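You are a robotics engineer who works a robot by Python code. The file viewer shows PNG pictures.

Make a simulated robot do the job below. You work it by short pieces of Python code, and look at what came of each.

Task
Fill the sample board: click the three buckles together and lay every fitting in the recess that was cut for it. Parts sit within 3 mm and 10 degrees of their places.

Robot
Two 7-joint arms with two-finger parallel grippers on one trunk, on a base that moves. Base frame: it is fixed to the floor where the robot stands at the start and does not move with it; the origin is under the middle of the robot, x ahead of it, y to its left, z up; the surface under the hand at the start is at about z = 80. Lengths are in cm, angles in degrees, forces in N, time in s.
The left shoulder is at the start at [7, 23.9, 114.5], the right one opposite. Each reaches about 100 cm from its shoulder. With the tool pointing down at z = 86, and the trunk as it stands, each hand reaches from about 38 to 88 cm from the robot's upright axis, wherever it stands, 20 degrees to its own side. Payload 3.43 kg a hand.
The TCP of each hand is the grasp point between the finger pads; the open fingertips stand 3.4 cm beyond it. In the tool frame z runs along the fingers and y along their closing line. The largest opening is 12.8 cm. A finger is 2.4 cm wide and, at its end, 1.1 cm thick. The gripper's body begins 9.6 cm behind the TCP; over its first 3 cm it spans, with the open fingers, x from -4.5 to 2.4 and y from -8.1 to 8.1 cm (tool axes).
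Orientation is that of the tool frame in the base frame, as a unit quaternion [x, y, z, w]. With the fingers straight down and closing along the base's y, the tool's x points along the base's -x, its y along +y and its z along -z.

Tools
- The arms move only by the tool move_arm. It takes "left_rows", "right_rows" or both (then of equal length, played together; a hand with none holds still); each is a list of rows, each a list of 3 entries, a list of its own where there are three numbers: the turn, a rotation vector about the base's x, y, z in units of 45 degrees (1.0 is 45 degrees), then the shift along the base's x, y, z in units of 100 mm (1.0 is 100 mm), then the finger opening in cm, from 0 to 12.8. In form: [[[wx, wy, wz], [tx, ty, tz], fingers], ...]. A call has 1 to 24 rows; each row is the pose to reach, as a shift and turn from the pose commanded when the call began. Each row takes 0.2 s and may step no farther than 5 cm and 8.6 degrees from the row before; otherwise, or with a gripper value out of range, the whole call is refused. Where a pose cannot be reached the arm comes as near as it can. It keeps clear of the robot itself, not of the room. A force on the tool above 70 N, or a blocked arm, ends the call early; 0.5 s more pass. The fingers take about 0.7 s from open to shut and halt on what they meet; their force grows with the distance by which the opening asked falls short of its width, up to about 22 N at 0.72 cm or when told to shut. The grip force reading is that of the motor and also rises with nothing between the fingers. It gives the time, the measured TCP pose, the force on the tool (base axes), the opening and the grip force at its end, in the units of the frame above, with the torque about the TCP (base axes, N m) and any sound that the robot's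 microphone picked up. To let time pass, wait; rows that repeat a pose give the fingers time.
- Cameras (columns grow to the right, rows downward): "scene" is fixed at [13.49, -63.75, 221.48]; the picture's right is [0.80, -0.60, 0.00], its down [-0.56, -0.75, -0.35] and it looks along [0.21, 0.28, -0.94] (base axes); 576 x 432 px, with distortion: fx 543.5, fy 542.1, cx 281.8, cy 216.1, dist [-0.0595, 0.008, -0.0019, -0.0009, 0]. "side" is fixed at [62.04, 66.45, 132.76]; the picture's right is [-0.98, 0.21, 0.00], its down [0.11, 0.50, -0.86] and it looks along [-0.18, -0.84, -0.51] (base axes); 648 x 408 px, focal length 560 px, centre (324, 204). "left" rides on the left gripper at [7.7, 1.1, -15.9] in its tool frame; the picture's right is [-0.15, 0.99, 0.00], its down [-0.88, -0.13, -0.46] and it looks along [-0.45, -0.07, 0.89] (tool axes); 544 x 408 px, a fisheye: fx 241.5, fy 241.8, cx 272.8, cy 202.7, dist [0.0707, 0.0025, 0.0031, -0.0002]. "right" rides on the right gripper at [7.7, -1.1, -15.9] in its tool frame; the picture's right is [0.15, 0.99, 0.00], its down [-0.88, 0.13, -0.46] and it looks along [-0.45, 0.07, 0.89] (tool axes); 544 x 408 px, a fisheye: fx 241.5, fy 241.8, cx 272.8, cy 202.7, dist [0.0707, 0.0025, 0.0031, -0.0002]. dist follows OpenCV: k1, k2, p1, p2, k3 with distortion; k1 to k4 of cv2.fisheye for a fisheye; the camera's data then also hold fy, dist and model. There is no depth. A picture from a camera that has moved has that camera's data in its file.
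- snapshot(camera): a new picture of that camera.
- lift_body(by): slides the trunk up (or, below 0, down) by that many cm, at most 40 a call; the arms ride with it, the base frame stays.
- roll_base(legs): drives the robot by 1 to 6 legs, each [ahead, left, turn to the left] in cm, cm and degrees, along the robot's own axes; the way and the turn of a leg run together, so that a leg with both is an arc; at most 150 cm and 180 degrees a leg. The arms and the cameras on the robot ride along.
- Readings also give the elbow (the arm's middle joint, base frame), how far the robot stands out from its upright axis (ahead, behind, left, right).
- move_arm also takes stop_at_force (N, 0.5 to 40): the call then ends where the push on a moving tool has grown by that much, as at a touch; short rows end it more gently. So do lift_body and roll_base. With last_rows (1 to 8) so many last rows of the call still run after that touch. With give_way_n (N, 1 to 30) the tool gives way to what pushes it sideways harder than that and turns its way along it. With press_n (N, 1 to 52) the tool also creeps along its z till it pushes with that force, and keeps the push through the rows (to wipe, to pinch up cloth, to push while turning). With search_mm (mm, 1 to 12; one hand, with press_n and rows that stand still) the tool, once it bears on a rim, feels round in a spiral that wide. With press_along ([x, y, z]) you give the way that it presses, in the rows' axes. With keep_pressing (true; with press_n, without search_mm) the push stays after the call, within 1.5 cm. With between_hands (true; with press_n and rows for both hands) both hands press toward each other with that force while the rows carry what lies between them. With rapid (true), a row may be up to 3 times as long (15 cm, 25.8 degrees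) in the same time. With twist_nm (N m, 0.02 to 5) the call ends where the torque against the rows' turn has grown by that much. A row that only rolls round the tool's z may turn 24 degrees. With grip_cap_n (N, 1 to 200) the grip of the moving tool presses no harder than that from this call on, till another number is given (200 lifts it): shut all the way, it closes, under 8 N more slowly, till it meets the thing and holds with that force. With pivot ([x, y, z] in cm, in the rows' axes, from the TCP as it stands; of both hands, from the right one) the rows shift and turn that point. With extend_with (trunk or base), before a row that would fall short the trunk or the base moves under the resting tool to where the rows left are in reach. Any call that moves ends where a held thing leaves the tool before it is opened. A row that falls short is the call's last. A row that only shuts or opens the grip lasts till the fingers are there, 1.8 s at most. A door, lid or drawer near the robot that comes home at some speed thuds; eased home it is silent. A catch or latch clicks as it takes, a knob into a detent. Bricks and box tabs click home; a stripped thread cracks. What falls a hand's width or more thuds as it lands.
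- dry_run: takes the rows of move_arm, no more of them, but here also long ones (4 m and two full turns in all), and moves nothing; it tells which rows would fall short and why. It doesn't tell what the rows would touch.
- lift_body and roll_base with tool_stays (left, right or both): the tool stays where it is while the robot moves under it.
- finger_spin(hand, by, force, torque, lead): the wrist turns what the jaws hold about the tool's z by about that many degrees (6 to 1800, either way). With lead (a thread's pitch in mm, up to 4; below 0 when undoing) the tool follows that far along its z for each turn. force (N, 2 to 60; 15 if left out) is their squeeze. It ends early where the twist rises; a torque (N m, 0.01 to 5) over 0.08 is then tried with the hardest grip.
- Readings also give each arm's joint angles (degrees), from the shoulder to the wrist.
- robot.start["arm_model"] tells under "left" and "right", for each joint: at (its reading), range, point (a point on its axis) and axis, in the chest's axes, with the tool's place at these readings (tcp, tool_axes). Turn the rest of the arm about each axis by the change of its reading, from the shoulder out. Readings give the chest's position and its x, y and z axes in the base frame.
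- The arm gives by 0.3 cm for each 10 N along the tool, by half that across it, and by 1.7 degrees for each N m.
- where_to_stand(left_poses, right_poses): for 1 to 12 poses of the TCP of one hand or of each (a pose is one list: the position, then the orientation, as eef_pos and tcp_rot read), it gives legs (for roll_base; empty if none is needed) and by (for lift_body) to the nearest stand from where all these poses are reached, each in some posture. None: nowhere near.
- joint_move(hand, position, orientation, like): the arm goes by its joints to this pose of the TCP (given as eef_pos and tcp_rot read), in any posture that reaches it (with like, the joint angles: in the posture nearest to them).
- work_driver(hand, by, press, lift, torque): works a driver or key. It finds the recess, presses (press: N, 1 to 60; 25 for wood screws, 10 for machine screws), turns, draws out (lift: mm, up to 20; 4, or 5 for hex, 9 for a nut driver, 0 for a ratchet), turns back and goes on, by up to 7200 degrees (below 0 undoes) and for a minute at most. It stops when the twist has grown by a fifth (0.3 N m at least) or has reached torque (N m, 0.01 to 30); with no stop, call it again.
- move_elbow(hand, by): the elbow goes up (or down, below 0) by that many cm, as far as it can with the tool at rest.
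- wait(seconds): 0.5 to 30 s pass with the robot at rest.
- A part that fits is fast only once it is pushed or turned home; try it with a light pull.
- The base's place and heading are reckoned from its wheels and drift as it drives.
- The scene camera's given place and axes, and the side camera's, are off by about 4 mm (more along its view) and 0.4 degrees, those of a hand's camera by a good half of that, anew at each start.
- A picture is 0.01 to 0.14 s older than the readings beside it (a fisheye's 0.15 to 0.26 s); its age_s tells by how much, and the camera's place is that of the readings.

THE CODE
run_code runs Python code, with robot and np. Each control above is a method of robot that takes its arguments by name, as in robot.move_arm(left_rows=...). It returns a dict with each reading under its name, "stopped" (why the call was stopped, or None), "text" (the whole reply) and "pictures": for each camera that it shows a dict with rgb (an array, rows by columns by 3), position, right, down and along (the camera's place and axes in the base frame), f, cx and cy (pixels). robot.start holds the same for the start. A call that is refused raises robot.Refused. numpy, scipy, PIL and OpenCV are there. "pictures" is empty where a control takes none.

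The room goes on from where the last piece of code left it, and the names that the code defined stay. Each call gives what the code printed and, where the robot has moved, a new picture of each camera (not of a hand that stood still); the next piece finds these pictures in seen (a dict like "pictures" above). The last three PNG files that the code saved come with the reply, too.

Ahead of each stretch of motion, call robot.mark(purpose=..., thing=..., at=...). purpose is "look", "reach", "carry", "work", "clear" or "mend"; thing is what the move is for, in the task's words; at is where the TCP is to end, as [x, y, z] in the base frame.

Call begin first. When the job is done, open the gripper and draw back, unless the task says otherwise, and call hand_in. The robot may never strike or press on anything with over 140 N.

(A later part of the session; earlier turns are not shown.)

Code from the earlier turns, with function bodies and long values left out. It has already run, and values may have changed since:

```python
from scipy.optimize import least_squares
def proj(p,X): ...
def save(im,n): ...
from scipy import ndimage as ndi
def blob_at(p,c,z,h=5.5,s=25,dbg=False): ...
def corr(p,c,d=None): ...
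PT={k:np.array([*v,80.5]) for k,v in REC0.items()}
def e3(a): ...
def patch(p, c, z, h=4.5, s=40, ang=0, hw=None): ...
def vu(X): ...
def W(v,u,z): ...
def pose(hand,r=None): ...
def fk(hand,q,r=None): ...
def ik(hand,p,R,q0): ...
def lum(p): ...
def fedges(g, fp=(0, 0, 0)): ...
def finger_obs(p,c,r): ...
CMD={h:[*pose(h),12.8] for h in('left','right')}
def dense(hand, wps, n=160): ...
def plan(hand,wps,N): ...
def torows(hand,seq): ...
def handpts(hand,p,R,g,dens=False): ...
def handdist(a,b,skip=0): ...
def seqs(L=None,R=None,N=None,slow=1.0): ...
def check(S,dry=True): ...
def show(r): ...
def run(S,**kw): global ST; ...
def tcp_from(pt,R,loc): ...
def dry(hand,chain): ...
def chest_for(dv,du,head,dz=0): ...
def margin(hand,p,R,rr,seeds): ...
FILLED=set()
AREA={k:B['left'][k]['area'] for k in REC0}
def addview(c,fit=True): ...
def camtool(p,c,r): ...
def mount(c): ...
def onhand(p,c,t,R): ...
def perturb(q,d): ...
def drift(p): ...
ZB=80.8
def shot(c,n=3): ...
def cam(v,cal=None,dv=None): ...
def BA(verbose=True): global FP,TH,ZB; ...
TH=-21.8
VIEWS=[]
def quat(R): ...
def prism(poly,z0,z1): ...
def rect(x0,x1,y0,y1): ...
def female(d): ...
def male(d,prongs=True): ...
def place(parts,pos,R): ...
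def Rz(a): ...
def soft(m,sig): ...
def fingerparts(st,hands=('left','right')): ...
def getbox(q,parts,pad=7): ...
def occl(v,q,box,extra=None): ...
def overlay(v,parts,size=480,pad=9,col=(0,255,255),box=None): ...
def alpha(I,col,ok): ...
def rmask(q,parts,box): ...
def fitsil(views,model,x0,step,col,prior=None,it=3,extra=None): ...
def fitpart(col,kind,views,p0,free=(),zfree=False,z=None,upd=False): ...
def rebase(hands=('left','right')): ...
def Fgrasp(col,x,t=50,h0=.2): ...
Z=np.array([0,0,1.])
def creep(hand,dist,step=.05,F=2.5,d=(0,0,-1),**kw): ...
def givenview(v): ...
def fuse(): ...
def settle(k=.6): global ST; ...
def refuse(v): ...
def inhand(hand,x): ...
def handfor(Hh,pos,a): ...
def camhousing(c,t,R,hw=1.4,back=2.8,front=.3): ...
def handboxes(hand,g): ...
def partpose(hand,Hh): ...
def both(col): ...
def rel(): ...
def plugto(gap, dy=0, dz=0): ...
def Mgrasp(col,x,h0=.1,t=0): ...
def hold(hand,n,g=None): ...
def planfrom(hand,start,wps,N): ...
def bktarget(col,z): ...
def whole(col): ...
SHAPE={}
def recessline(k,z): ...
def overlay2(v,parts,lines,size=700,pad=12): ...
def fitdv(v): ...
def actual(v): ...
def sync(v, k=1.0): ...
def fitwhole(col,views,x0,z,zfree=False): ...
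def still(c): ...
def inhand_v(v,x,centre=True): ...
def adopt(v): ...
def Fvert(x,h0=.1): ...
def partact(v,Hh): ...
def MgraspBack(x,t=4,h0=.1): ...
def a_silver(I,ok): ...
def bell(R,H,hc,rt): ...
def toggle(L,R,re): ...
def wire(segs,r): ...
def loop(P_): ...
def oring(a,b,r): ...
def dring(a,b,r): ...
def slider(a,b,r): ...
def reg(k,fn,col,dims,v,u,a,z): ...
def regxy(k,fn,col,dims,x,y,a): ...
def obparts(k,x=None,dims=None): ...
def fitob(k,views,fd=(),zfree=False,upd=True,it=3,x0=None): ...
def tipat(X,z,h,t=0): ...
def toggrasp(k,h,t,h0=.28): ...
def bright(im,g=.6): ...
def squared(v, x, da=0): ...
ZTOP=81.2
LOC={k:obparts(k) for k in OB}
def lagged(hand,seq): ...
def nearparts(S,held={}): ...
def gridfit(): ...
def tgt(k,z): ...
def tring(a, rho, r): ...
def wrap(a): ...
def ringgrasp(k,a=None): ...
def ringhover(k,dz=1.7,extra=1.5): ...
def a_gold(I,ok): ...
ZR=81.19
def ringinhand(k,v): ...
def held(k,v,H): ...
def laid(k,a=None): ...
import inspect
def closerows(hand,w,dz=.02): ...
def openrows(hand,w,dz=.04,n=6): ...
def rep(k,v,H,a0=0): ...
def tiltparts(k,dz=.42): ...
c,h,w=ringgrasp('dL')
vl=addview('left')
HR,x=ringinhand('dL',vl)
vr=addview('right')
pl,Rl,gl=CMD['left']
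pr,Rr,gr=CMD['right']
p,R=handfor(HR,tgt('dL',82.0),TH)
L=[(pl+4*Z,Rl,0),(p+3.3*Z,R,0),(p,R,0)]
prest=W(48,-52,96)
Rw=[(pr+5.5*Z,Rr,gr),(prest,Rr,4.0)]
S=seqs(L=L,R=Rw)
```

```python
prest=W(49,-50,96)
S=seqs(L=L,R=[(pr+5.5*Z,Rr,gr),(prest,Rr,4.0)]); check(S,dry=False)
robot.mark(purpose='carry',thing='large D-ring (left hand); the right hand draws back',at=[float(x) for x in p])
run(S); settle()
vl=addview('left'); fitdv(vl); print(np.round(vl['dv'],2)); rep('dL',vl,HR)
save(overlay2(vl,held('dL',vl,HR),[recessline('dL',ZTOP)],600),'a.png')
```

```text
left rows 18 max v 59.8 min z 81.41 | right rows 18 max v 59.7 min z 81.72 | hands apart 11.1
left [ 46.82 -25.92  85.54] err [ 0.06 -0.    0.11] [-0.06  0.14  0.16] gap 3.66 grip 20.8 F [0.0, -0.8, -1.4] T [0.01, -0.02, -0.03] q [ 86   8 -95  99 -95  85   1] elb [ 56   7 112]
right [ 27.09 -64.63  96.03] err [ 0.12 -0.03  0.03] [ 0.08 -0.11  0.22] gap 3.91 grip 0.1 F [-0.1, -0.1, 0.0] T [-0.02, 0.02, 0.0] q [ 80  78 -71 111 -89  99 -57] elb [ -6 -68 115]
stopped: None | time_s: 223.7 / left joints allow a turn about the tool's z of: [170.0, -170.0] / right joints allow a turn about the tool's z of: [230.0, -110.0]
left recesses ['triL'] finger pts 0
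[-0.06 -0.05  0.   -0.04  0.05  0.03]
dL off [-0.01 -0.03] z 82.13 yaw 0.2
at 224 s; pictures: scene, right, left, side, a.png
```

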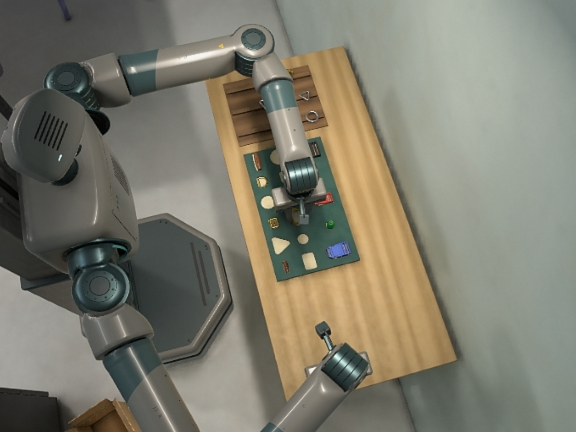

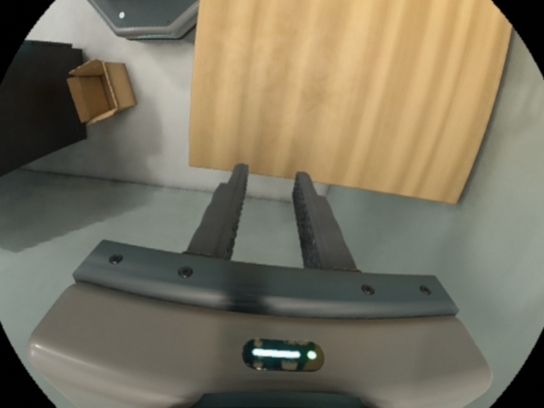

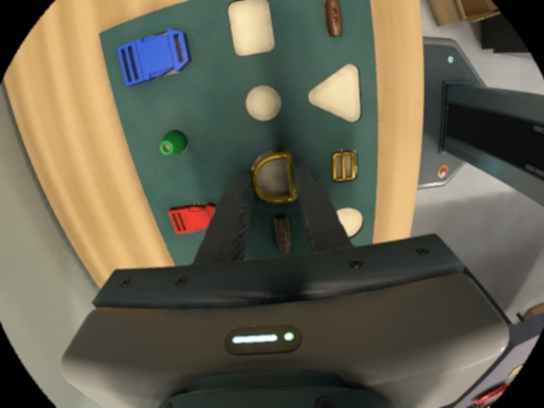

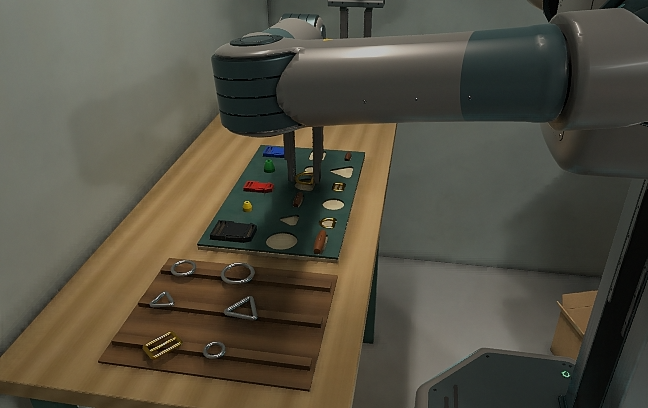

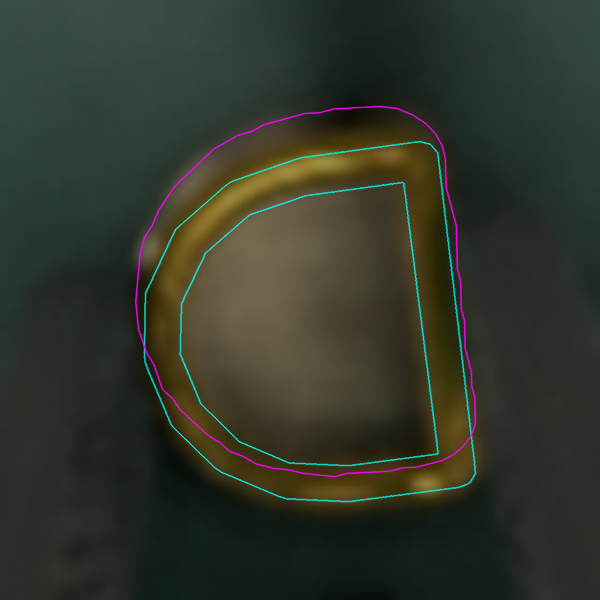

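```python
def lowerin(k,v,ks=.6,z=81.45,bias=(0,0)):
    sync(v,ks); X=tgt(k,z)+bias[0]*e3(TH)+bias[1]*e3(TH+90)
    p,R=handfor(HR,X,TH)
    robot.mark(purpose='carry',thing=NAME[k]+' into its recess',at=[float(x) for x in p-.25*Z])
    run(seqs(L=[(p,R,0)],N=3)); creep('left',.7,.07,2.5); settle()
    v=addview('left'); fitdv(v); print(np.round(v['dv'],2)); rep(k,v,HR); return v
NAME=dict(dL='large D-ring',oL='large O-ring',oM='medium O-ring',oS='small O-ring',triL='large triangle ring',triS='small triangle ring',slL='large slider')
vl=lowerin('dL',vl)
vs={'cam':'side','p':shot('side',6)}
save(np.concatenate([bright(overlay2(vl,held('dL',vl,HR),[recessline('dL',ZTOP)],600),.7),bright(overlay2(vs,held('dL',vl,HR),[recessline('dL',ZTOP)],600),.7)],1),'a.png')
q=cam(vl)
for k in ['oS','slL','triL']:
    b=blob_at(q,PT[k],ZB)
    if b: print(k,b['gfr'],b['area']/AREA[k],np.round(vu(b['X'][:2])-vu(PT[k][:2]),2))
    else: print(k,None)
```

```text
left [ 46.68 -25.95  84.86] err [-0.08 -0.03 -0.02] [ 0.39 -0.12  0.16] gap 3.66 grip 20.7 F [0.0, 0.3, 0.0] T [0.02, -0.02, -0.03] q [ 86   8 -95  98 -96  85   1] elb [ 56   7 112]
right [ 27.21 -64.73  96.05] err [ 0.16 -0.08 -0.01] [ 0.09 -0.13  0.16] gap 3.91 grip 0.0 F [0.4, 0.3, 0.1] T [-0.01, 0.01, -0.02] q [ 80  78 -71 111 -89  99 -57] elb [ -6 -68 115]
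stopped: None | time_s: 225.2 / left joints allow a turn about the tool's z of: [170.0, -170.0]
left [ 46.49 -25.85  84.62] err [0. 0. 0.] [0. 0. 0.] gap 3.66 grip 21.6 F [0.3, 0.7, -0.8] T [0.04, 0.02, 0.01] q [ 85   8 -95  98 -96  85   1] elb [ 56   6 112]
right [ 27.22 -64.71  96.04] err [ 0.17 -0.06 -0.02] [ 0.02 -0.04  0.16] gap 3.91 grip 0.1 F [0.2, 0.0, -0.2] T [-0.01, -0.02, 0.0] q [ 80  78 -71 111 -89  99 -57] elb [ -7 -68 114]
stopped: stopped in row 8 (left hand): the force on the tool changed by as much as was asked; the commanded pose now lies on the row's line, as far along as the tool got | time_s: 227.2 / left joints allow a turn about the tool's z of: [170.0, -170.0] / stopped in row 8 (left hand): the force on the tool changed by as much as was asked; the commanded pose now lies on the row's line, as far along as the tool got
left recesses ['triL'] finger pts 0
[ 0.01 -0.05 -0.01 -0.02 -0.02  0.07]
dL off [-0.15 -0.07] z 81.19 yaw 0.1
oS 0.8235294117647058 0.9203655352480419 [ 0.15 -0.05]
slL 0.7617886178861789 0.9466602594906295 [0.04 0.12]
triL 1.0 1.018894662257912 [-0.  0.]
at 228 s; pictures: scene, left, side, a.png
```

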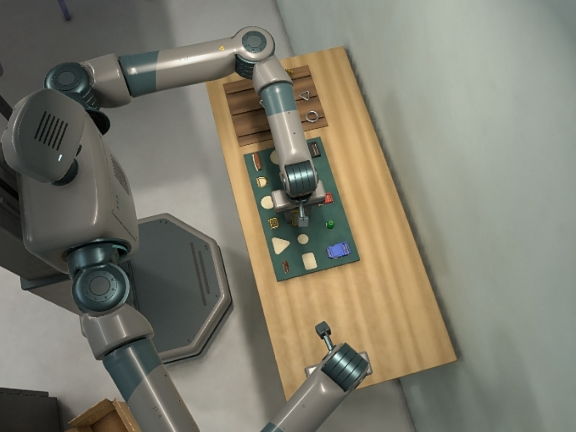

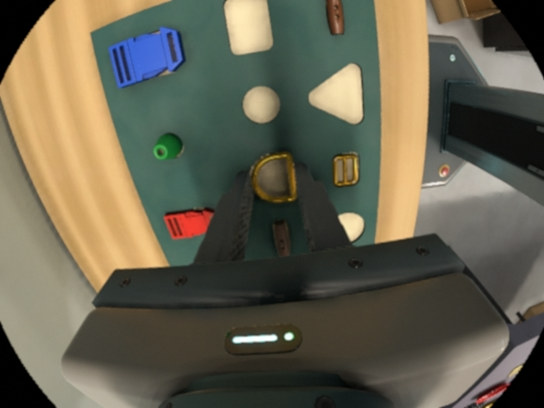

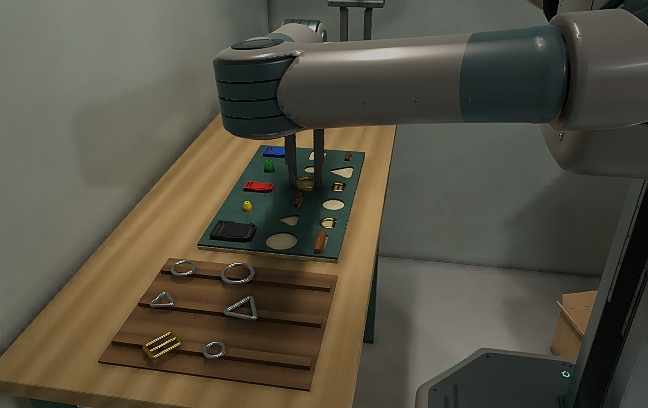

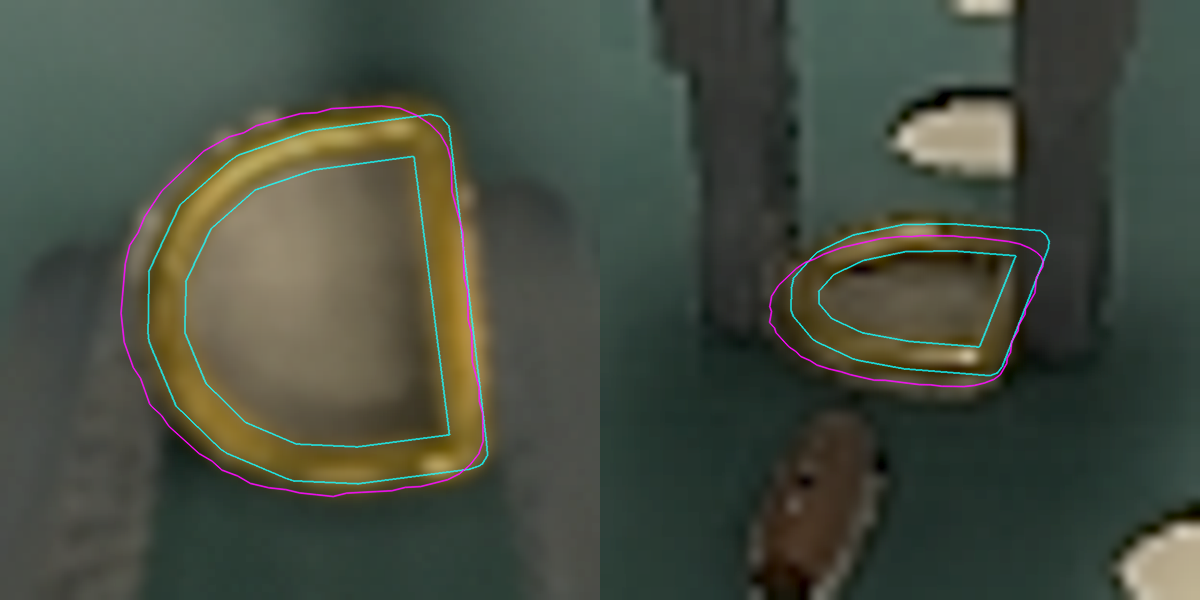

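```python
def nudge(k,dv_,du_,dz=.04):
    pl,Rl,_=CMD['left']; pn=pl+dv_*e3(TH)+du_*e3(TH+90)+dz*Z
    run({'left':[(pn,Rl,0)]*2}); settle()
    v=addview('left'); fitdv(v); print(np.round(v['dv'],2)); rep(k,v,HR); return v
vl=nudge('dL',.13,.04)
save(bright(overlay2(vl,held('dL',vl,HR),[recessline('dL',ZTOP)],600),.7),'a.png')
```

```text
left [ 46.69 -26.01  84.64] err [ 0.01 -0.12 -0.02] [0.01 0.   0.05] gap 3.66 grip 20.9 F [-0.3, 0.0, 0.1] T [0.0, 0.04, 0.0] q [ 85   8 -95  98 -96  85   1] elb [ 56   6 112]
right [ 27.21 -64.72  96.06] err [ 0.12 -0.05 -0.02] [ 0.   -0.01  0.13] gap 3.91 grip 0.1 F [-0.1, 0.7, 0.0] T [-0.01, 0.01, 0.02] q [ 80  78 -71 111 -89  99 -57] elb [ -6 -68 114]
stopped: None | time_s: 228.2 / left joints allow a turn about the tool's z of: [170.0, -170.0]
left recesses ['triL'] finger pts 0
[-0.07 -0.03  0.01 -0.02  0.04  0.01]
dL off [-0.01 -0.09] z 81.23 yaw 0.1
at 229 s; pictures: scene, side, a.png
```

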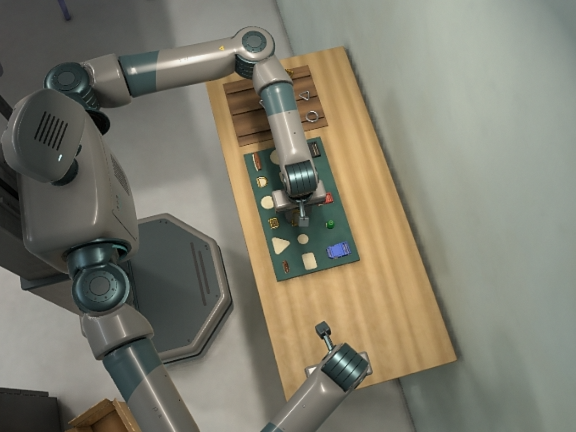

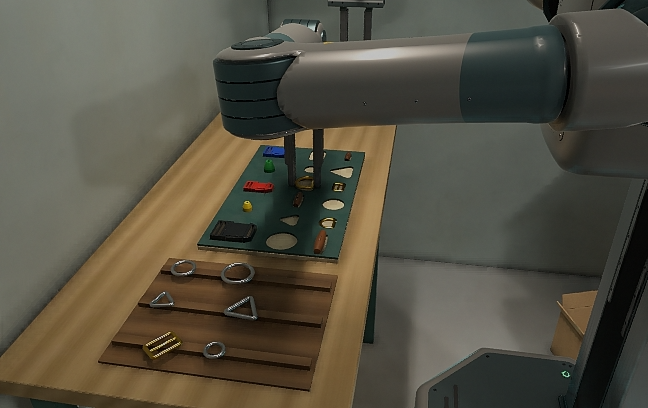

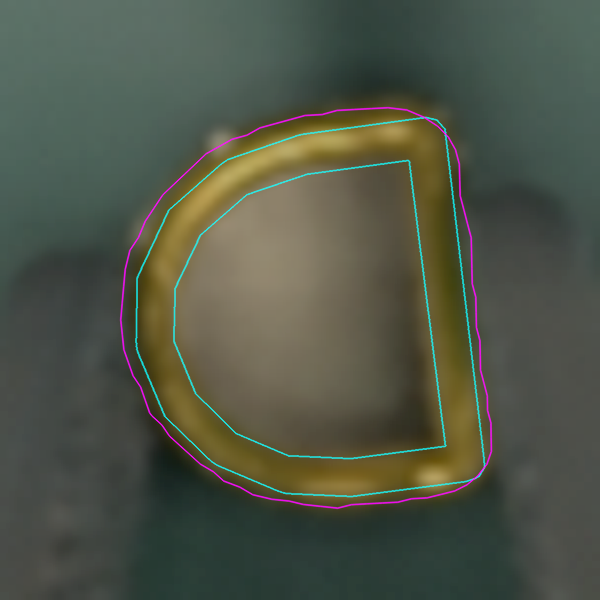

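```python
def release(k,w,d=(0,0),dz=.02):
    CMD['left'][0]=CMD['left'][0]+d[0]*e3(TH)+d[1]*e3(TH+90)
    robot.mark(purpose='clear',thing=NAME[k],at=[float(x) for x in CMD['left'][0]])
    run({'left':openrows('left',w,dz=dz,n=4)}); settle()
    FILLED.add(k); LOC[k]=laid(k)
    v=addview('left'); fitdv(v); vs={'cam':'side','p':shot('side',6)}
    b=getbox(cam(v),laid(k),9); b2=getbox(cam(vs),laid(k),9)
    save(np.concatenate([np.concatenate([bright(overlay(v,[],500,box=b),.7),bright(overlay(v,laid(k),500,box=b),.7)],1),np.concatenate([bright(overlay(vs,[],500,box=b2),.7),bright(overlay(vs,laid(k),500,box=b2),.7)],1)],0),'a.png')
    return v
vl=release('dL',3.66,(0,.03))
```

```text
left [ 46.76 -25.86  84.64] err [ 0.01  0.06 -0.03] [-0.01 -0.32 -0.12] gap 4.99 grip 0.1 F [0.5, -0.7, -0.2] T [-0.03, 0.01, -0.01] q [ 86   8 -95  99 -96  85   1] elb [ 56   6 112]
right [ 27.21 -64.71  96.06] err [ 0.11 -0.03 -0.03] [-0.01  0.01  0.17] gap 3.91 grip 0.0 F [0.0, 0.6, 0.8] T [0.02, -0.01, 0.01] q [ 80  78 -71 111 -89  99 -57] elb [ -6 -68 114]
stopped: None | time_s: 230.2 / left joints allow a turn about the tool's z of: [170.0, -170.0]
left recesses ['triL'] finger pts 0
at 231 s; pictures: scene, left, side, a.png
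```

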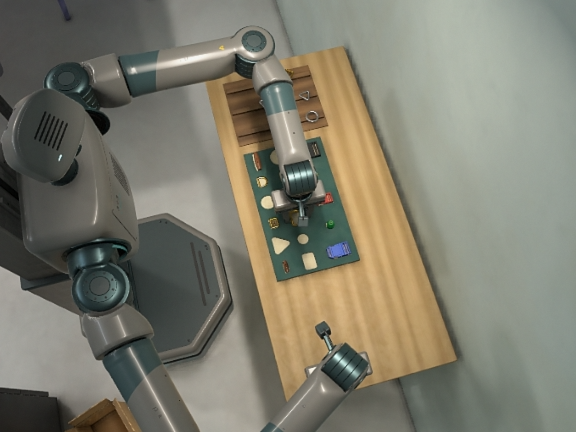

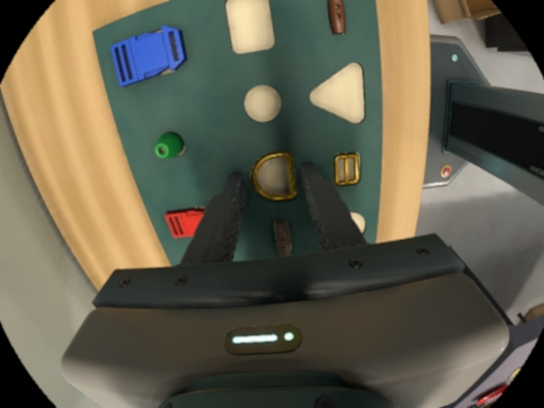

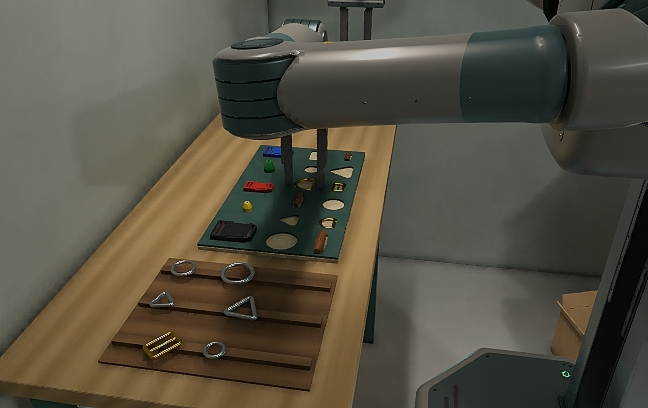

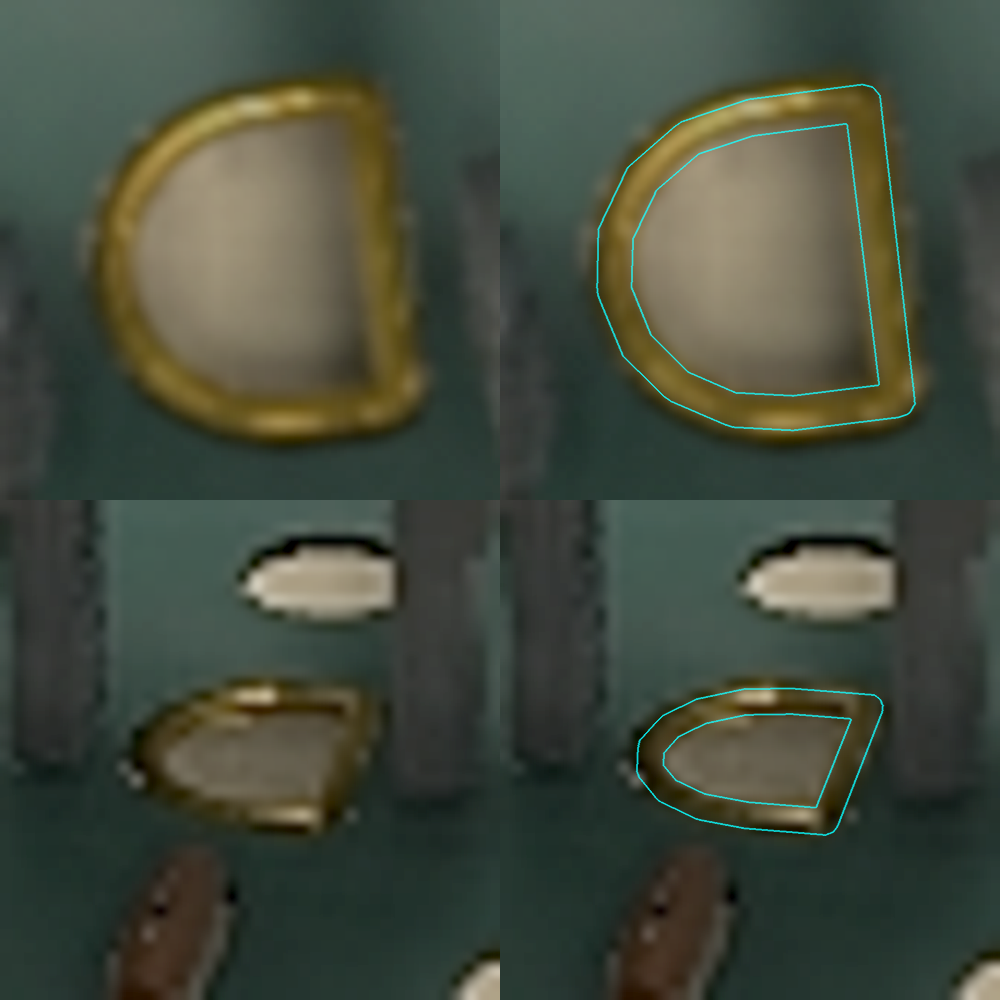

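```python
def samp(q,X):
    U=proj(q,X); im=q['rgb'].astype(np.float32)
    ok=(U[:,0]>4)&(U[:,0]<im.shape[1]-5)&(U[:,1]>4)&(U[:,1]<im.shape[0]-5)
    return np.stack([ndi.map_coordinates(im[...,c],[U[:,1],U[:,0]],order=1,mode='nearest') for c in range(3)],1),ok.all()
def edgepts(q,E,half=.9):
    out=[]
    for name,(ax,val,sg,lo,hi) in E.items():
        for t in np.arange(lo,hi,1.0):
            s=np.linspace(-half,half,37)
            prof=0; good=True
            for dt in(-.25,0,.25):
                X=np.array([W(val+sg*x,t+dt,ZTOP) if ax==0 else W(t+dt,val+sg*x,ZTOP) for x in s])
                d=X[18]-q['position']
                if d@q['along']/np.linalg.norm(d)<.55 or -d[2]/np.linalg.norm(d)<.75: good=False;break
                c,ok=samp(q,X); good&=ok; prof=prof+c/3
            if not good: continue
            a=prof[:8].mean(0); b=prof[-8:].mean(0)
            if not(a[1]>a[0]*1.15 and a[1]>a[2]-4 and a[1]>30 and b[0]>b[1]*1.08 and b[1]>b[2]*1.15 and b[0]>110): continue
            y=prof@np.array([.299,.587,.114]); 
            if y[:8].std()>4 or y[-8:].std()>8: continue
            g=np.gradient(ndi.gaussian_filter1d(y,1.5)); i=g.argmax()
            if not 8<i<28: continue
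            wgt=np.clip(g-g[i]*.4,0,None); wgt[abs(np.arange(37)-i)>6]=0; x=(wgt*s).sum()/wgt.sum()
            X=W(val+sg*x,t,ZTOP) if ax==0 else W(t,val+sg*x,ZTOP)
            out.append((name,t,val+sg*x,proj(q,X)))
    return out
q=cam({'cam':'scene','p':shot('scene')})
for uv in [(277,280),(360,261),(320,137),(244,154)]:
    pass
im=patch(q,W(54,-3.5,ZTOP),ZTOP,24,20,TH) if False else None
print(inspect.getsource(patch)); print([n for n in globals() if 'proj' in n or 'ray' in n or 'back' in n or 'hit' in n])
```

```text
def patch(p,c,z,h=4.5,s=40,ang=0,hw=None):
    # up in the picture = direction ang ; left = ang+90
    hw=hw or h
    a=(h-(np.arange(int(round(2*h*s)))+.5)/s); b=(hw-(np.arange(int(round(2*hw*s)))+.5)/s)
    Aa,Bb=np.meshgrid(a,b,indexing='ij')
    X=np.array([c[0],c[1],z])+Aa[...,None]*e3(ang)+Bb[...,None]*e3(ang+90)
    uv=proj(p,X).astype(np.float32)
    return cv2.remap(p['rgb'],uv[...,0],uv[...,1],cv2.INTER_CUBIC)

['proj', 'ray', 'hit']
at 231 s; pictures: none, as the robot has not moved
```

```python
E={'near':(0,42.7,-1,-22,15),'far':(0,66.0,1,-22,15),'right':(1,-23.0,-1,44,65),'left':(1,16.0,1,44,65)}
P_=patch(q,W(54,-3.5,ZTOP),ZTOP,14,20,TH,22).astype(float)
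gm=(P_[...,1]>P_[...,0]*1.15)
print('v',54+14-(np.where(gm.mean(1)>.3)[0][[0,-1]]+.5)/20,'u',-3.5+22-(np.where(gm.mean(0)>.3)[0][[0,-1]]+.5)/20)
vv=54+14-(np.where(gm.mean(1)>.3)[0][[0,-1]]+.5)/20; uu=-3.5+22-(np.where(gm.mean(0)>.3)[0][[0,-1]]+.5)/20
E={'near':(0,vv[1],-1,-22,15),'far':(0,vv[0],1,-22,15),'right':(1,uu[1],-1,44,65),'left':(1,uu[0],1,44,65)}
allp={k:[] for k in E}
for i,v in enumerate(VIEWS):
    if v['cam'] in('left','right') and len(v['obs'])>=3 and 'dv' in v and not v.get('off'):
        ep=edgepts(cam(v),E); s=''
        for k in E:
            a=np.array([(t,x) for n,t,x,_ in ep if n==k])
            if len(a)>2: s+=' %s n%d t%.0f %.2f sd%.2f'%(k,len(a),a[:,0].mean(),np.median(a[:,1]),a[:,1].std()); allp[k]+=[(t,x,v['cam']=='left') for t,x in a]
        print(i,v['cam'],len(v['obs']),s)
```

```text
v [65.875 43.475] u [ 15.275 -22.575]
2 left 16  near n26 t-10 43.27 sd0.02 far n21 t-12 66.14 sd0.03 right n21 t54 -22.53 sd0.01 left n13 t56 15.68 sd0.01
3 right 6 
12 left 4  near n7 t-12 43.25 sd0.01 far n17 t-1 66.13 sd0.01
13 right 5  near n13 t-12 43.25 sd0.01 far n27 t0 66.17 sd0.03 right n9 t56 -22.53 sd0.00
20 left 4  far n14 t-5 66.07 sd0.01 right n4 t50 -22.58 sd0.01
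22 left 3  far n14 t-4 66.06 sd0.01
29 left 7  far n11 t-4 66.13 sd0.01
30 right 6  far n20 t-11 66.33 sd0.04 right n4 t62 -22.53 sd0.00
60 left 4  near n17 t5 43.23 sd0.01 left n9 t59 15.66 sd0.01
71 left 5  near n11 t-15 43.19 sd0.01 right n7 t58 -22.57 sd0.01
73 left 4  near n13 t-14 43.18 sd0.01 right n5 t58 -22.59 sd0.00
77 left 3  near n7 t11 43.15 sd0.03 left n6 t58 15.76 sd0.02
78 right 4  near n16 t-12 43.20 sd0.01 right n8 t57 -22.60 sd0.01
79 right 4  near n15 t-13 43.19 sd0.01 right n6 t58 -22.59 sd0.01
82 right 4  near n13 t-12 43.19 sd0.01 right n6 t58 -22.59 sd0.01
83 left 3  near n13 t-1 43.18 sd0.00
85 left 3  near n13 t-1 43.18 sd0.00
87 left 3  near n13 t-1 43.18 sd0.00
at 231 s; pictures: none, as the robot has not moved
```

```python
E2={'near':(0,43.185,-1,-22,15),'right':(1,-22.59,-1,44,65)}
def fitdv(v):
    ks=list(v['obs']); q0=corr(v['p'],v['cam']); ep=edgepts(q0,E2) if v['cam'] in('left','right') else []
    cnt={n:sum(1 for e in ep if e[0]==n) for n in E2}; ep=[e for e in ep if cnt[e[0]]>=3]
    if not ks and not ep: v['dv']=np.zeros(6); return v['dv']
    X=np.array([PT[k] for k in ks]); uv=np.array([v['obs'][k][0] for k in ks])
    # rays of the edge points in camera axes
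    M0=np.stack([q0[k] for k in('right','down','along')],1)
    D=np.array([(W(e[2],e[1],ZTOP) if E2[e[0]][0]==0 else W(e[1],e[2],ZTOP))-q0['position'] for e in ep]).reshape(-1,3)@M0
    ax=np.array([E2[e[0]][0] for e in ep],int); val=np.array([E2[e[0]][1] for e in ep]); sg=np.array([.012*np.sqrt(cnt[e[0]]) for e in ep])
    def res(d):
        q=perturb(q0,d); r=[d/np.array([.05,.05,.05,.15,.15,.15])]
        if ks: r.append(((proj(q,X)-uv)/.2).ravel())
        if ep:
            Dw=D@np.stack([q[k] for k in('right','down','along')],1).T; Y=q['position']+Dw*((ZTOP-q['position'][2])/Dw[:,2])[:,None]
            r.append((vu(Y)[np.arange(len(ep)),ax]-val)/sg)
        return np.concatenate(r)
    s=least_squares(res,np.zeros(6),loss='soft_l1',f_scale=2); v['dv']=s.x; v['edges']=cnt; return s.x
for v in VIEWS[-9:]:
    if v['cam']=='left':
        old=v['dv'].copy(); fitdv(v); print(list(v['obs']),v.get('edges'),np.round(old,2),np.round(v['dv'],2))
def planreach(k,up=3.6):
    pl,Rl,gl=CMD['left']; p,R,g=ringhover(k)
    S=seqs(L=[(pl+up*Z,Rl,gl),(p+2.0*Z,R,g),(p,R,g)]); check(S); nearparts(S); return S,p
S,p=planreach('oL')
```

```text
[] {'near': 3, 'right': 0} [0. 0. 0. 0. 0. 0.] [ 0.07 -0.02 -0.02  0.04 -0.07  0.2 ]
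[] {'near': 3, 'right': 0} [0. 0. 0. 0. 0. 0.] [ 0.   -0.   -0.    0.   -0.01  0.01]
['triL'] {'near': 22, 'right': 3} [-0.06 -0.05  0.   -0.04  0.05  0.03] [-0.07 -0.04  0.05 -0.03  0.14  0.03]
['triL'] {'near': 20, 'right': 2} [ 0.01 -0.05 -0.01 -0.02 -0.02  0.07] [-0.   -0.05  0.03 -0.02  0.07  0.07]
['triL'] {'near': 19, 'right': 2} [-0.07 -0.03  0.01 -0.02  0.04  0.01] [-0.07 -0.03  0.05 -0.01  0.13  0.04]
['triL'] {'near': 20, 'right': 2} [-0.08 -0.08  0.   -0.04  0.04  0.05] [-0.08 -0.08  0.04 -0.07  0.14 -0.  ]
left rows 13 max v 64.0 min z 81.70 | hands apart 24.5
every row is in reach
left nearest [('dL', 0.73), ('oL', 1.56), ('slS', 1.9)]
at 231 s; pictures: scene, side
```

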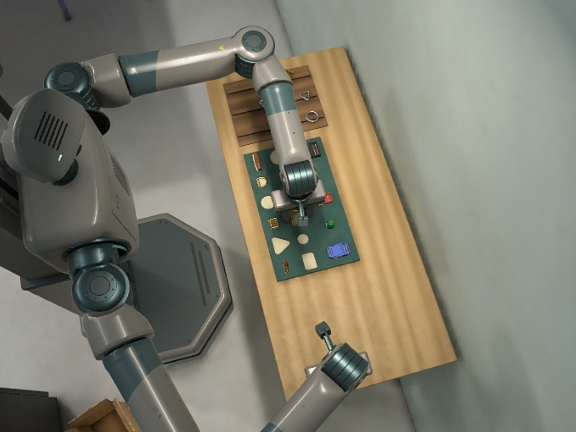

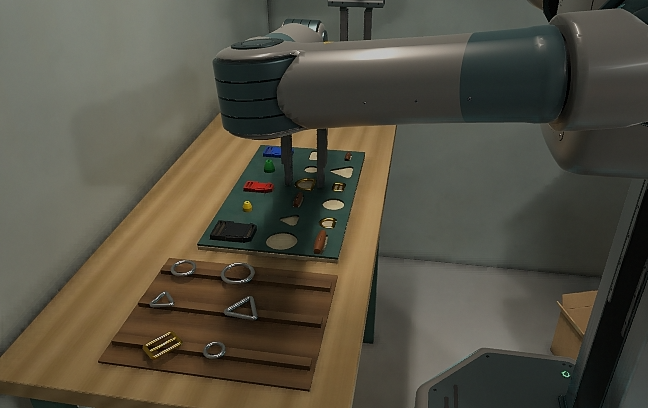

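```python
def goreach(k,S,p):
    robot.mark(purpose='reach',thing=NAME[k],at=[float(x) for x in p-1.7*Z])
    run(S); settle()
    v=addview('left'); fitdv(v); print(np.round(v['dv'],2)); fitob(k,[v])
    save(overlay(v,obparts(k),600,pad=14),'a.png'); return v
vl=goreach('oL',S,p)
```

```text
left [61.52 -0.4  86.2 ] err [ 0.14  0.01 -0.09] [-0.03  0.25 -0.42] gap 6.38 grip 0.1 F [-0.1, 0.8, -0.1] T [0.02, 0.02, 0.0] q [ 86  44 -94 109 -94  85 -26] elb [ 56  33 113]
right [ 27.21 -64.69  96.07] err [ 0.11 -0.01 -0.02] [-0.01  0.01  0.14] gap 3.91 grip 0.0 F [0.1, -0.2, -0.9] T [-0.02, 0.03, 0.0] q [ 80  78 -71 111 -89  99 -57] elb [ -6 -68 114]
stopped: None | time_s: 233.9 / left joints allow a turn about the tool's z of: [140.0, -200.0]
left recesses ['oL'] finger pts 2
[ 0.   -0.12  0.05 -0.1   0.16  0.09]
oL vu [57.14 22.38] a-TH -0.0 z 81.19 dims []
at 234 s; pictures: scene, left, side, a.png
```

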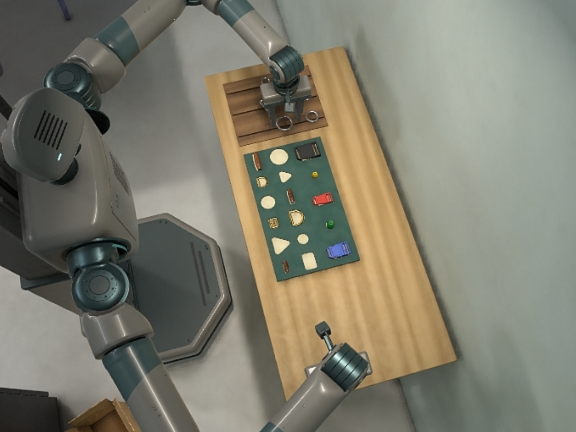

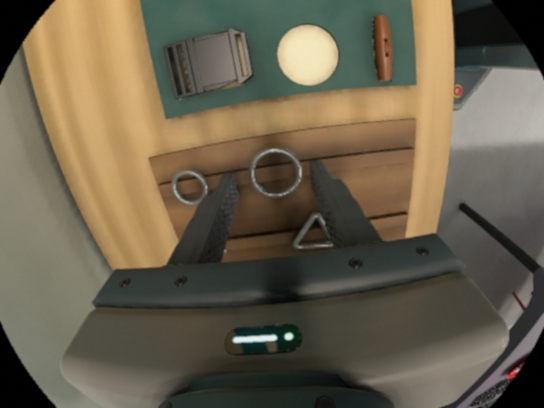

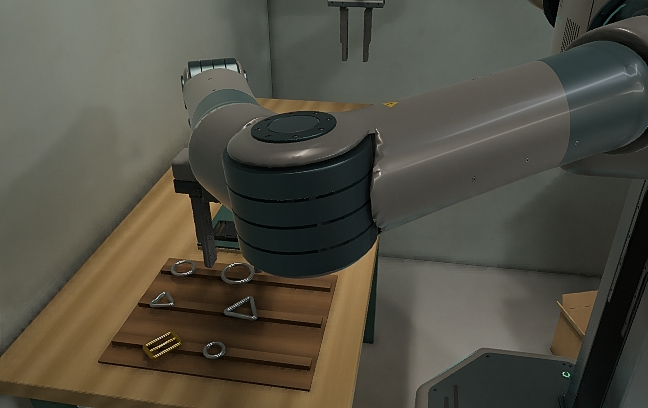

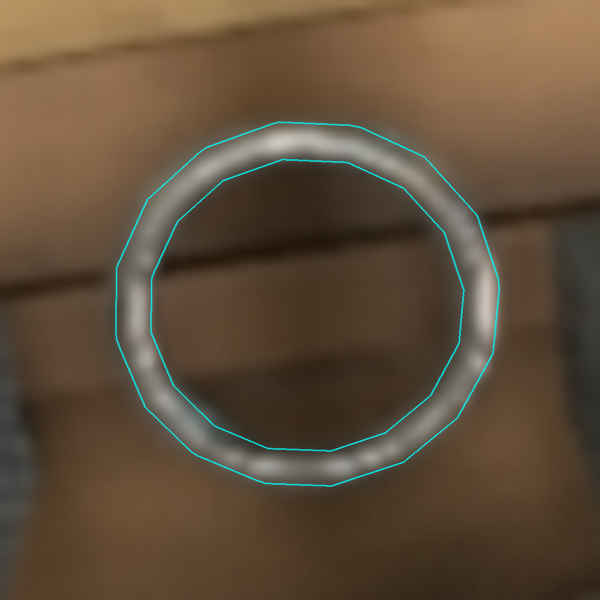

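```python
save(np.concatenate([bright(overlay(vl,[],600,box=getbox(cam(vl),laid('togL'),9)),.7),bright(overlay(vl,laid('togL'),600),.7)],1),'b.png')
def pick(k,v):
    global HR,w
    sync(v,.6); c,h,w=ringgrasp(k); p,R=tipat(c,ZR+.3,h)
    run(seqs(L=[(p,R,w+1.1)],N=3)); r=creep('left',.7,.07,2.5); print('tips at',pose('left')[0][2]-3.4)
    assert r['stopped']
    run({'left':closerows('left',w)}); settle()
    v=addview('left'); fitdv(v); HR,x=ringinhand(k,v); LOC.pop(k)
    save(overlay(v,held(k,v,HR),600,pad=14),'a.png'); return v
vl=pick('oL',vl)
```

```text
left [61.28 -0.24 84.88] err [-0.09  0.16 -0.01] [-0.09 -0.06  0.16] gap 6.0 grip 0.0 F [-0.8, -0.2, 0.1] T [0.0, -0.01, 0.02] q [ 85  44 -94 109 -96  84 -25] elb [ 56  33 113]
right [ 27.22 -64.7   96.06] err [ 0.11 -0.03 -0.04] [-0.01  0.01  0.12] gap 3.91 grip 0.0 F [0.4, 0.8, 0.8] T [0.0, 0.01, -0.02] q [ 80  78 -71 111 -89  99 -57] elb [ -6 -68 114]
stopped: None | time_s: 235.7 / left joints allow a turn about the tool's z of: [140.0, -200.0]
left [61.11 -0.23 84.55] err [0. 0. 0.] [0. 0. 0.] gap 6.0 grip 0.0 F [0.4, -0.1, 0.1] T [-0.02, 0.01, -0.01] q [ 85  44 -94 109 -96  84 -24] elb [ 56  33 112]
right [ 27.22 -64.7   96.06] err [ 0.11 -0.03 -0.04] [-0.01  0.01  0.12] gap 3.91 grip 0.0 F [0.1, -0.1, 0.5] T [-0.03, -0.03, 0.02] q [ 80  78 -71 111 -89  99 -57] elb [ -6 -68 114]
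stopped: stopped in row 7 (left hand): the force on the tool changed by as much as was asked; the commanded pose now lies on the row's line, as far along as the tool got | time_s: 237.7 / left joints allow a turn about the tool's z of: [140.0, -200.0] / stopped in row 7 (left hand): the force on the tool changed by as much as was asked; the commanded pose now lies on the row's line, as far along as the tool got
tips at 81.14999999999999
left [61.11 -0.25 84.6 ] err [ 0.   -0.02  0.03] [-0.03 -0.16  0.  ] gap 4.69 grip 21.4 F [0.6, 1.0, 1.9] T [0.06, 0.05, -0.01] q [ 85  44 -94 110 -96  84 -24] elb [ 56  33 112]
right [ 27.2  -64.7   96.07] err [ 0.09 -0.03 -0.03] [-0.04 -0.14 -0.04] gap 3.91 grip 0.0 F [-0.7, 0.3, 0.5] T [-0.02, 0.03, 0.0] q [ 80  78 -71 111 -89  99 -57] elb [ -6 -68 114]
stopped: None | time_s: 239.2 / left joints allow a turn about the tool's z of: [140.0, -200.0]
left recesses ['oL'] finger pts 8
oL vu [57.01 22.39] a-TH 0.0 z 81.29 dims []
in hand [-0.1   0.02  3.43] yaw off square 0.2
at 240 s; pictures: scene, left, side, b.png, a.png
```

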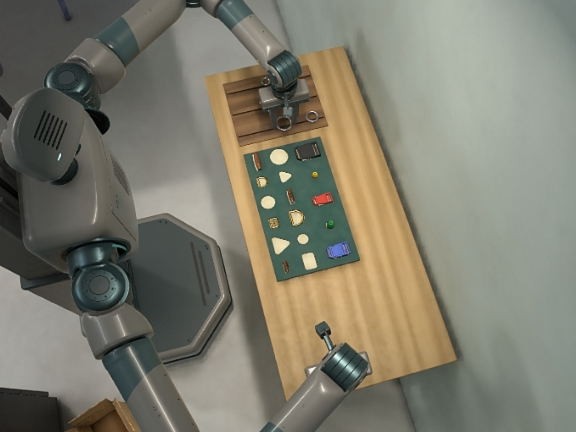

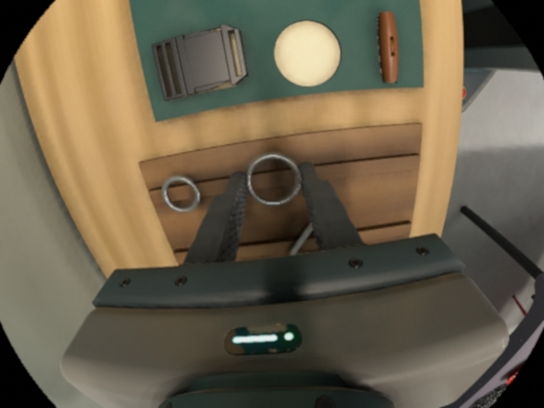

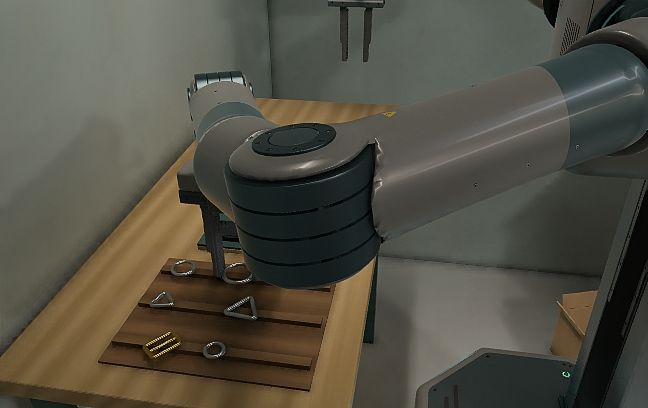

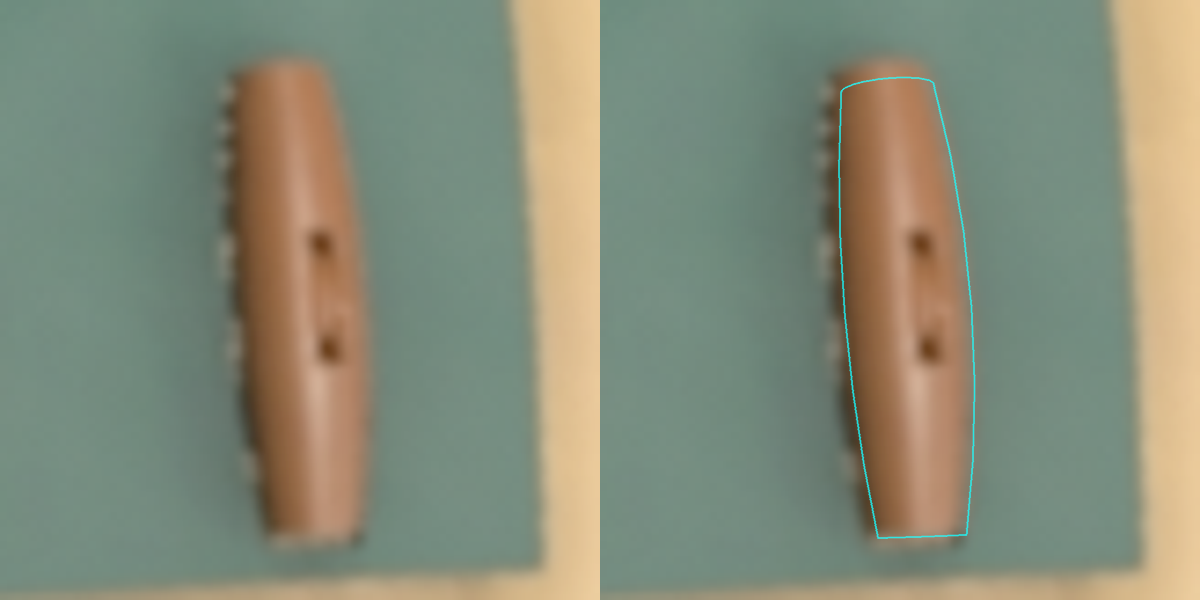

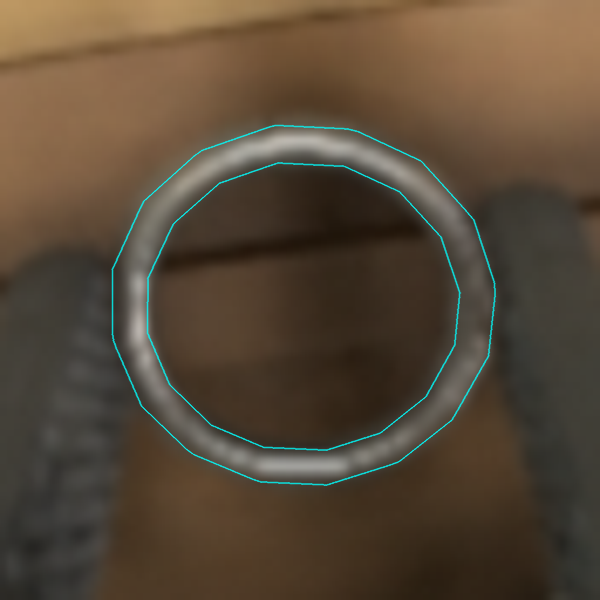

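```python
def carry(k,up=3.5,via=2.6,sym=True):
    if sym: HR[0][1]=0
    pl,Rl,gl=CMD['left']; p,R=handfor(HR,tgt(k,82.0),TH)
    S=seqs(L=[(pl+up*Z,Rl,0),(p+via*Z,R,0),(p,R,0)]); check(S); hw=w/2+.3
    nearparts(S,{'left':((-hw,-w/2,3.0),(hw,w/2,3.45))}); return S,p
def gocarry(k,S,p):
    robot.mark(purpose='carry',thing=NAME[k],at=[float(x) for x in p])
    run(S); settle()
    v=addview('left'); fitdv(v); print(v.get('edges'),np.round(v['dv'],2)); rep(k,v,HR)
    save(bright(overlay2(v,held(k,v,HR),[recessline(k,ZTOP)],600),.7),'a.png'); return v
print(SHAPE['oL'].min(0),SHAPE['oL'].max(0))
S,p=carry('oL',up=2.6,via=1.6)
vl=gocarry('oL',S,p)
```

```text
[-2.5729971  -2.54352001] [2.55959915 2.5742676 ]
left rows 7 max v 63.7 min z 81.83 | hands apart 43.5
every row is in reach
left nearest [('black', 1.38), ('triL', 2.19), ('togL', 2.35)]
left [53.8  -8.18 85.45] err [ 0.03 -0.07  0.02] [ 0.09 -0.04  0.16] gap 4.69 grip 21.8 F [-0.2, -0.1, -0.8] T [0.0, -0.03, 0.02] q [ 86  34 -94 115 -96  86  -9] elb [ 58  25 112]
right [ 27.22 -64.69  96.08] err [ 0.11 -0.02 -0.02] [-0.01  0.02  0.12] gap 3.91 grip 0.0 F [-0.1, 0.4, 0.1] T [0.02, 0.0, 0.02] q [ 80  78 -71 111 -89  99 -57] elb [ -7 -67 114]
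stopped: None | time_s: 241.6 / left joints allow a turn about the tool's z of: [160.0, -180.0]
left recesses ['triS'] finger pts 18
{'near': 15, 'right': 0} [-0.08 -0.07 -0.05 -0.03 -0.01 -0.05]
oL off [ 0.07 -0.03] z 82.05 yaw 0.0
at 242 s; pictures: scene, left, side, a.png
```

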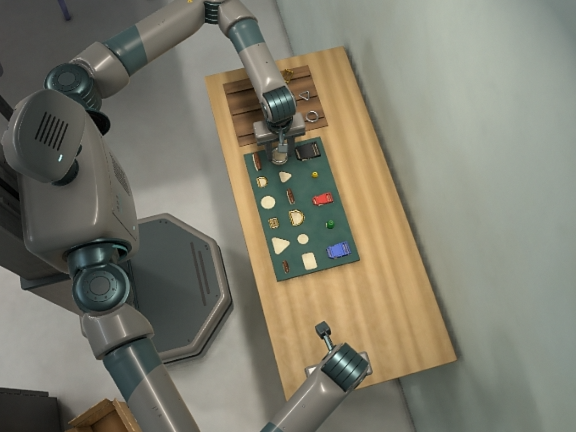

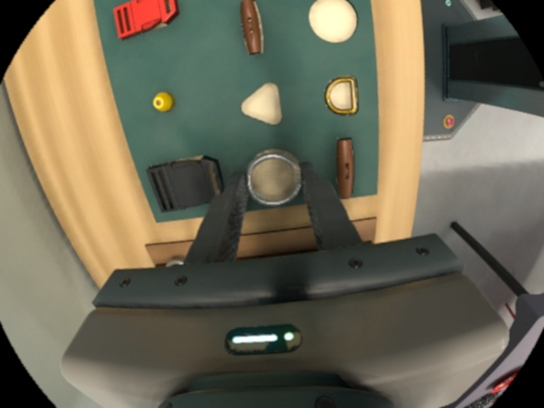

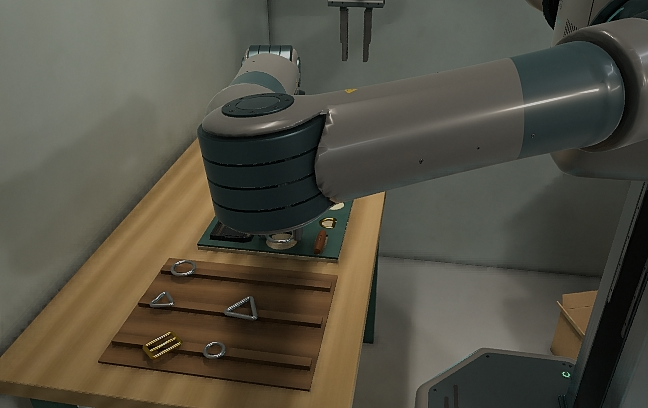

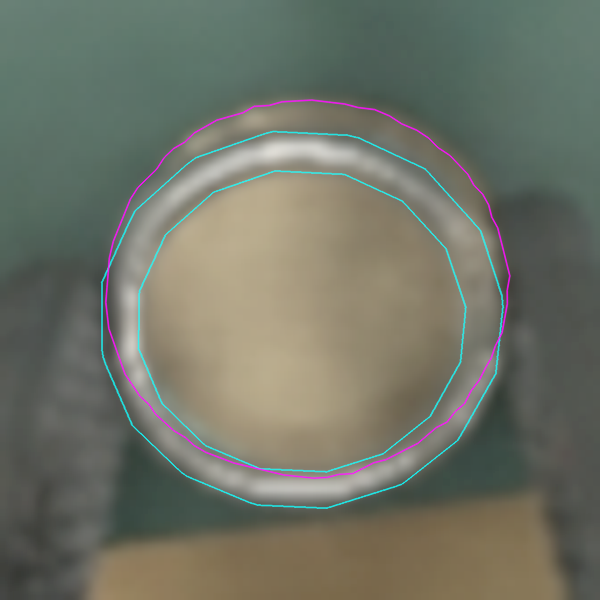

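```python
vl=lowerin('oL',vl,bias=(.12,0))
save(bright(overlay2(vl,held('oL',vl,HR),[recessline('oL',ZTOP)],600),.7),'a.png')
```

```text
left [53.86 -8.21 84.85] err [-0.02 -0.05 -0.03] [ 0.09 -0.04  0.16] gap 4.69 grip 22.1 F [0.1, 0.0, -0.1] T [0.01, 0.01, -0.01] q [ 85  34 -94 114 -97  85  -9] elb [ 58  26 112]
right [ 27.21 -64.71  96.06] err [ 0.1  -0.04 -0.04] [-0.01  0.01  0.17] gap 3.91 grip 0.0 F [-0.4, 0.8, -0.2] T [0.02, -0.04, -0.06] q [ 80  78 -71 111 -89  99 -57] elb [ -6 -67 114]
stopped: None | time_s: 243.1 / left joints allow a turn about the tool's z of: [160.0, -180.0]
left [53.84 -8.32 84.63] err [0. 0. 0.] [0. 0. 0.] gap 4.69 grip 21.9 F [-0.1, 0.9, 0.8] T [0.05, -0.02, 0.04] q [ 85  34 -94 114 -97  85  -9] elb [ 58  25 111]
right [ 27.22 -64.71  96.05] err [ 0.11 -0.04 -0.05] [-0.01  0.01  0.17] gap 3.91 grip 0.1 F [-0.1, 0.1, -0.2] T [-0.03, 0.03, 0.01] q [ 80  78 -71 111 -89  99 -57] elb [ -6 -68 114]
stopped: stopped in row 7 (left hand): the force on the tool changed by as much as was asked; the commanded pose now lies on the row's line, as far along as the tool got | time_s: 245.0 / left joints allow a turn about the tool's z of: [160.0, -180.0] / stopped in row 7 (left hand): the force on the tool changed by as much as was asked; the commanded pose now lies on the row's line, as far along as the tool got
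left recesses ['triS'] finger pts 16
[-0.05  0.01 -0.03  0.01 -0.01 -0.06]
oL off [ 0.13 -0.13] z 81.19 yaw 0.1
at 246 s; pictures: scene, left, side, a.png
```

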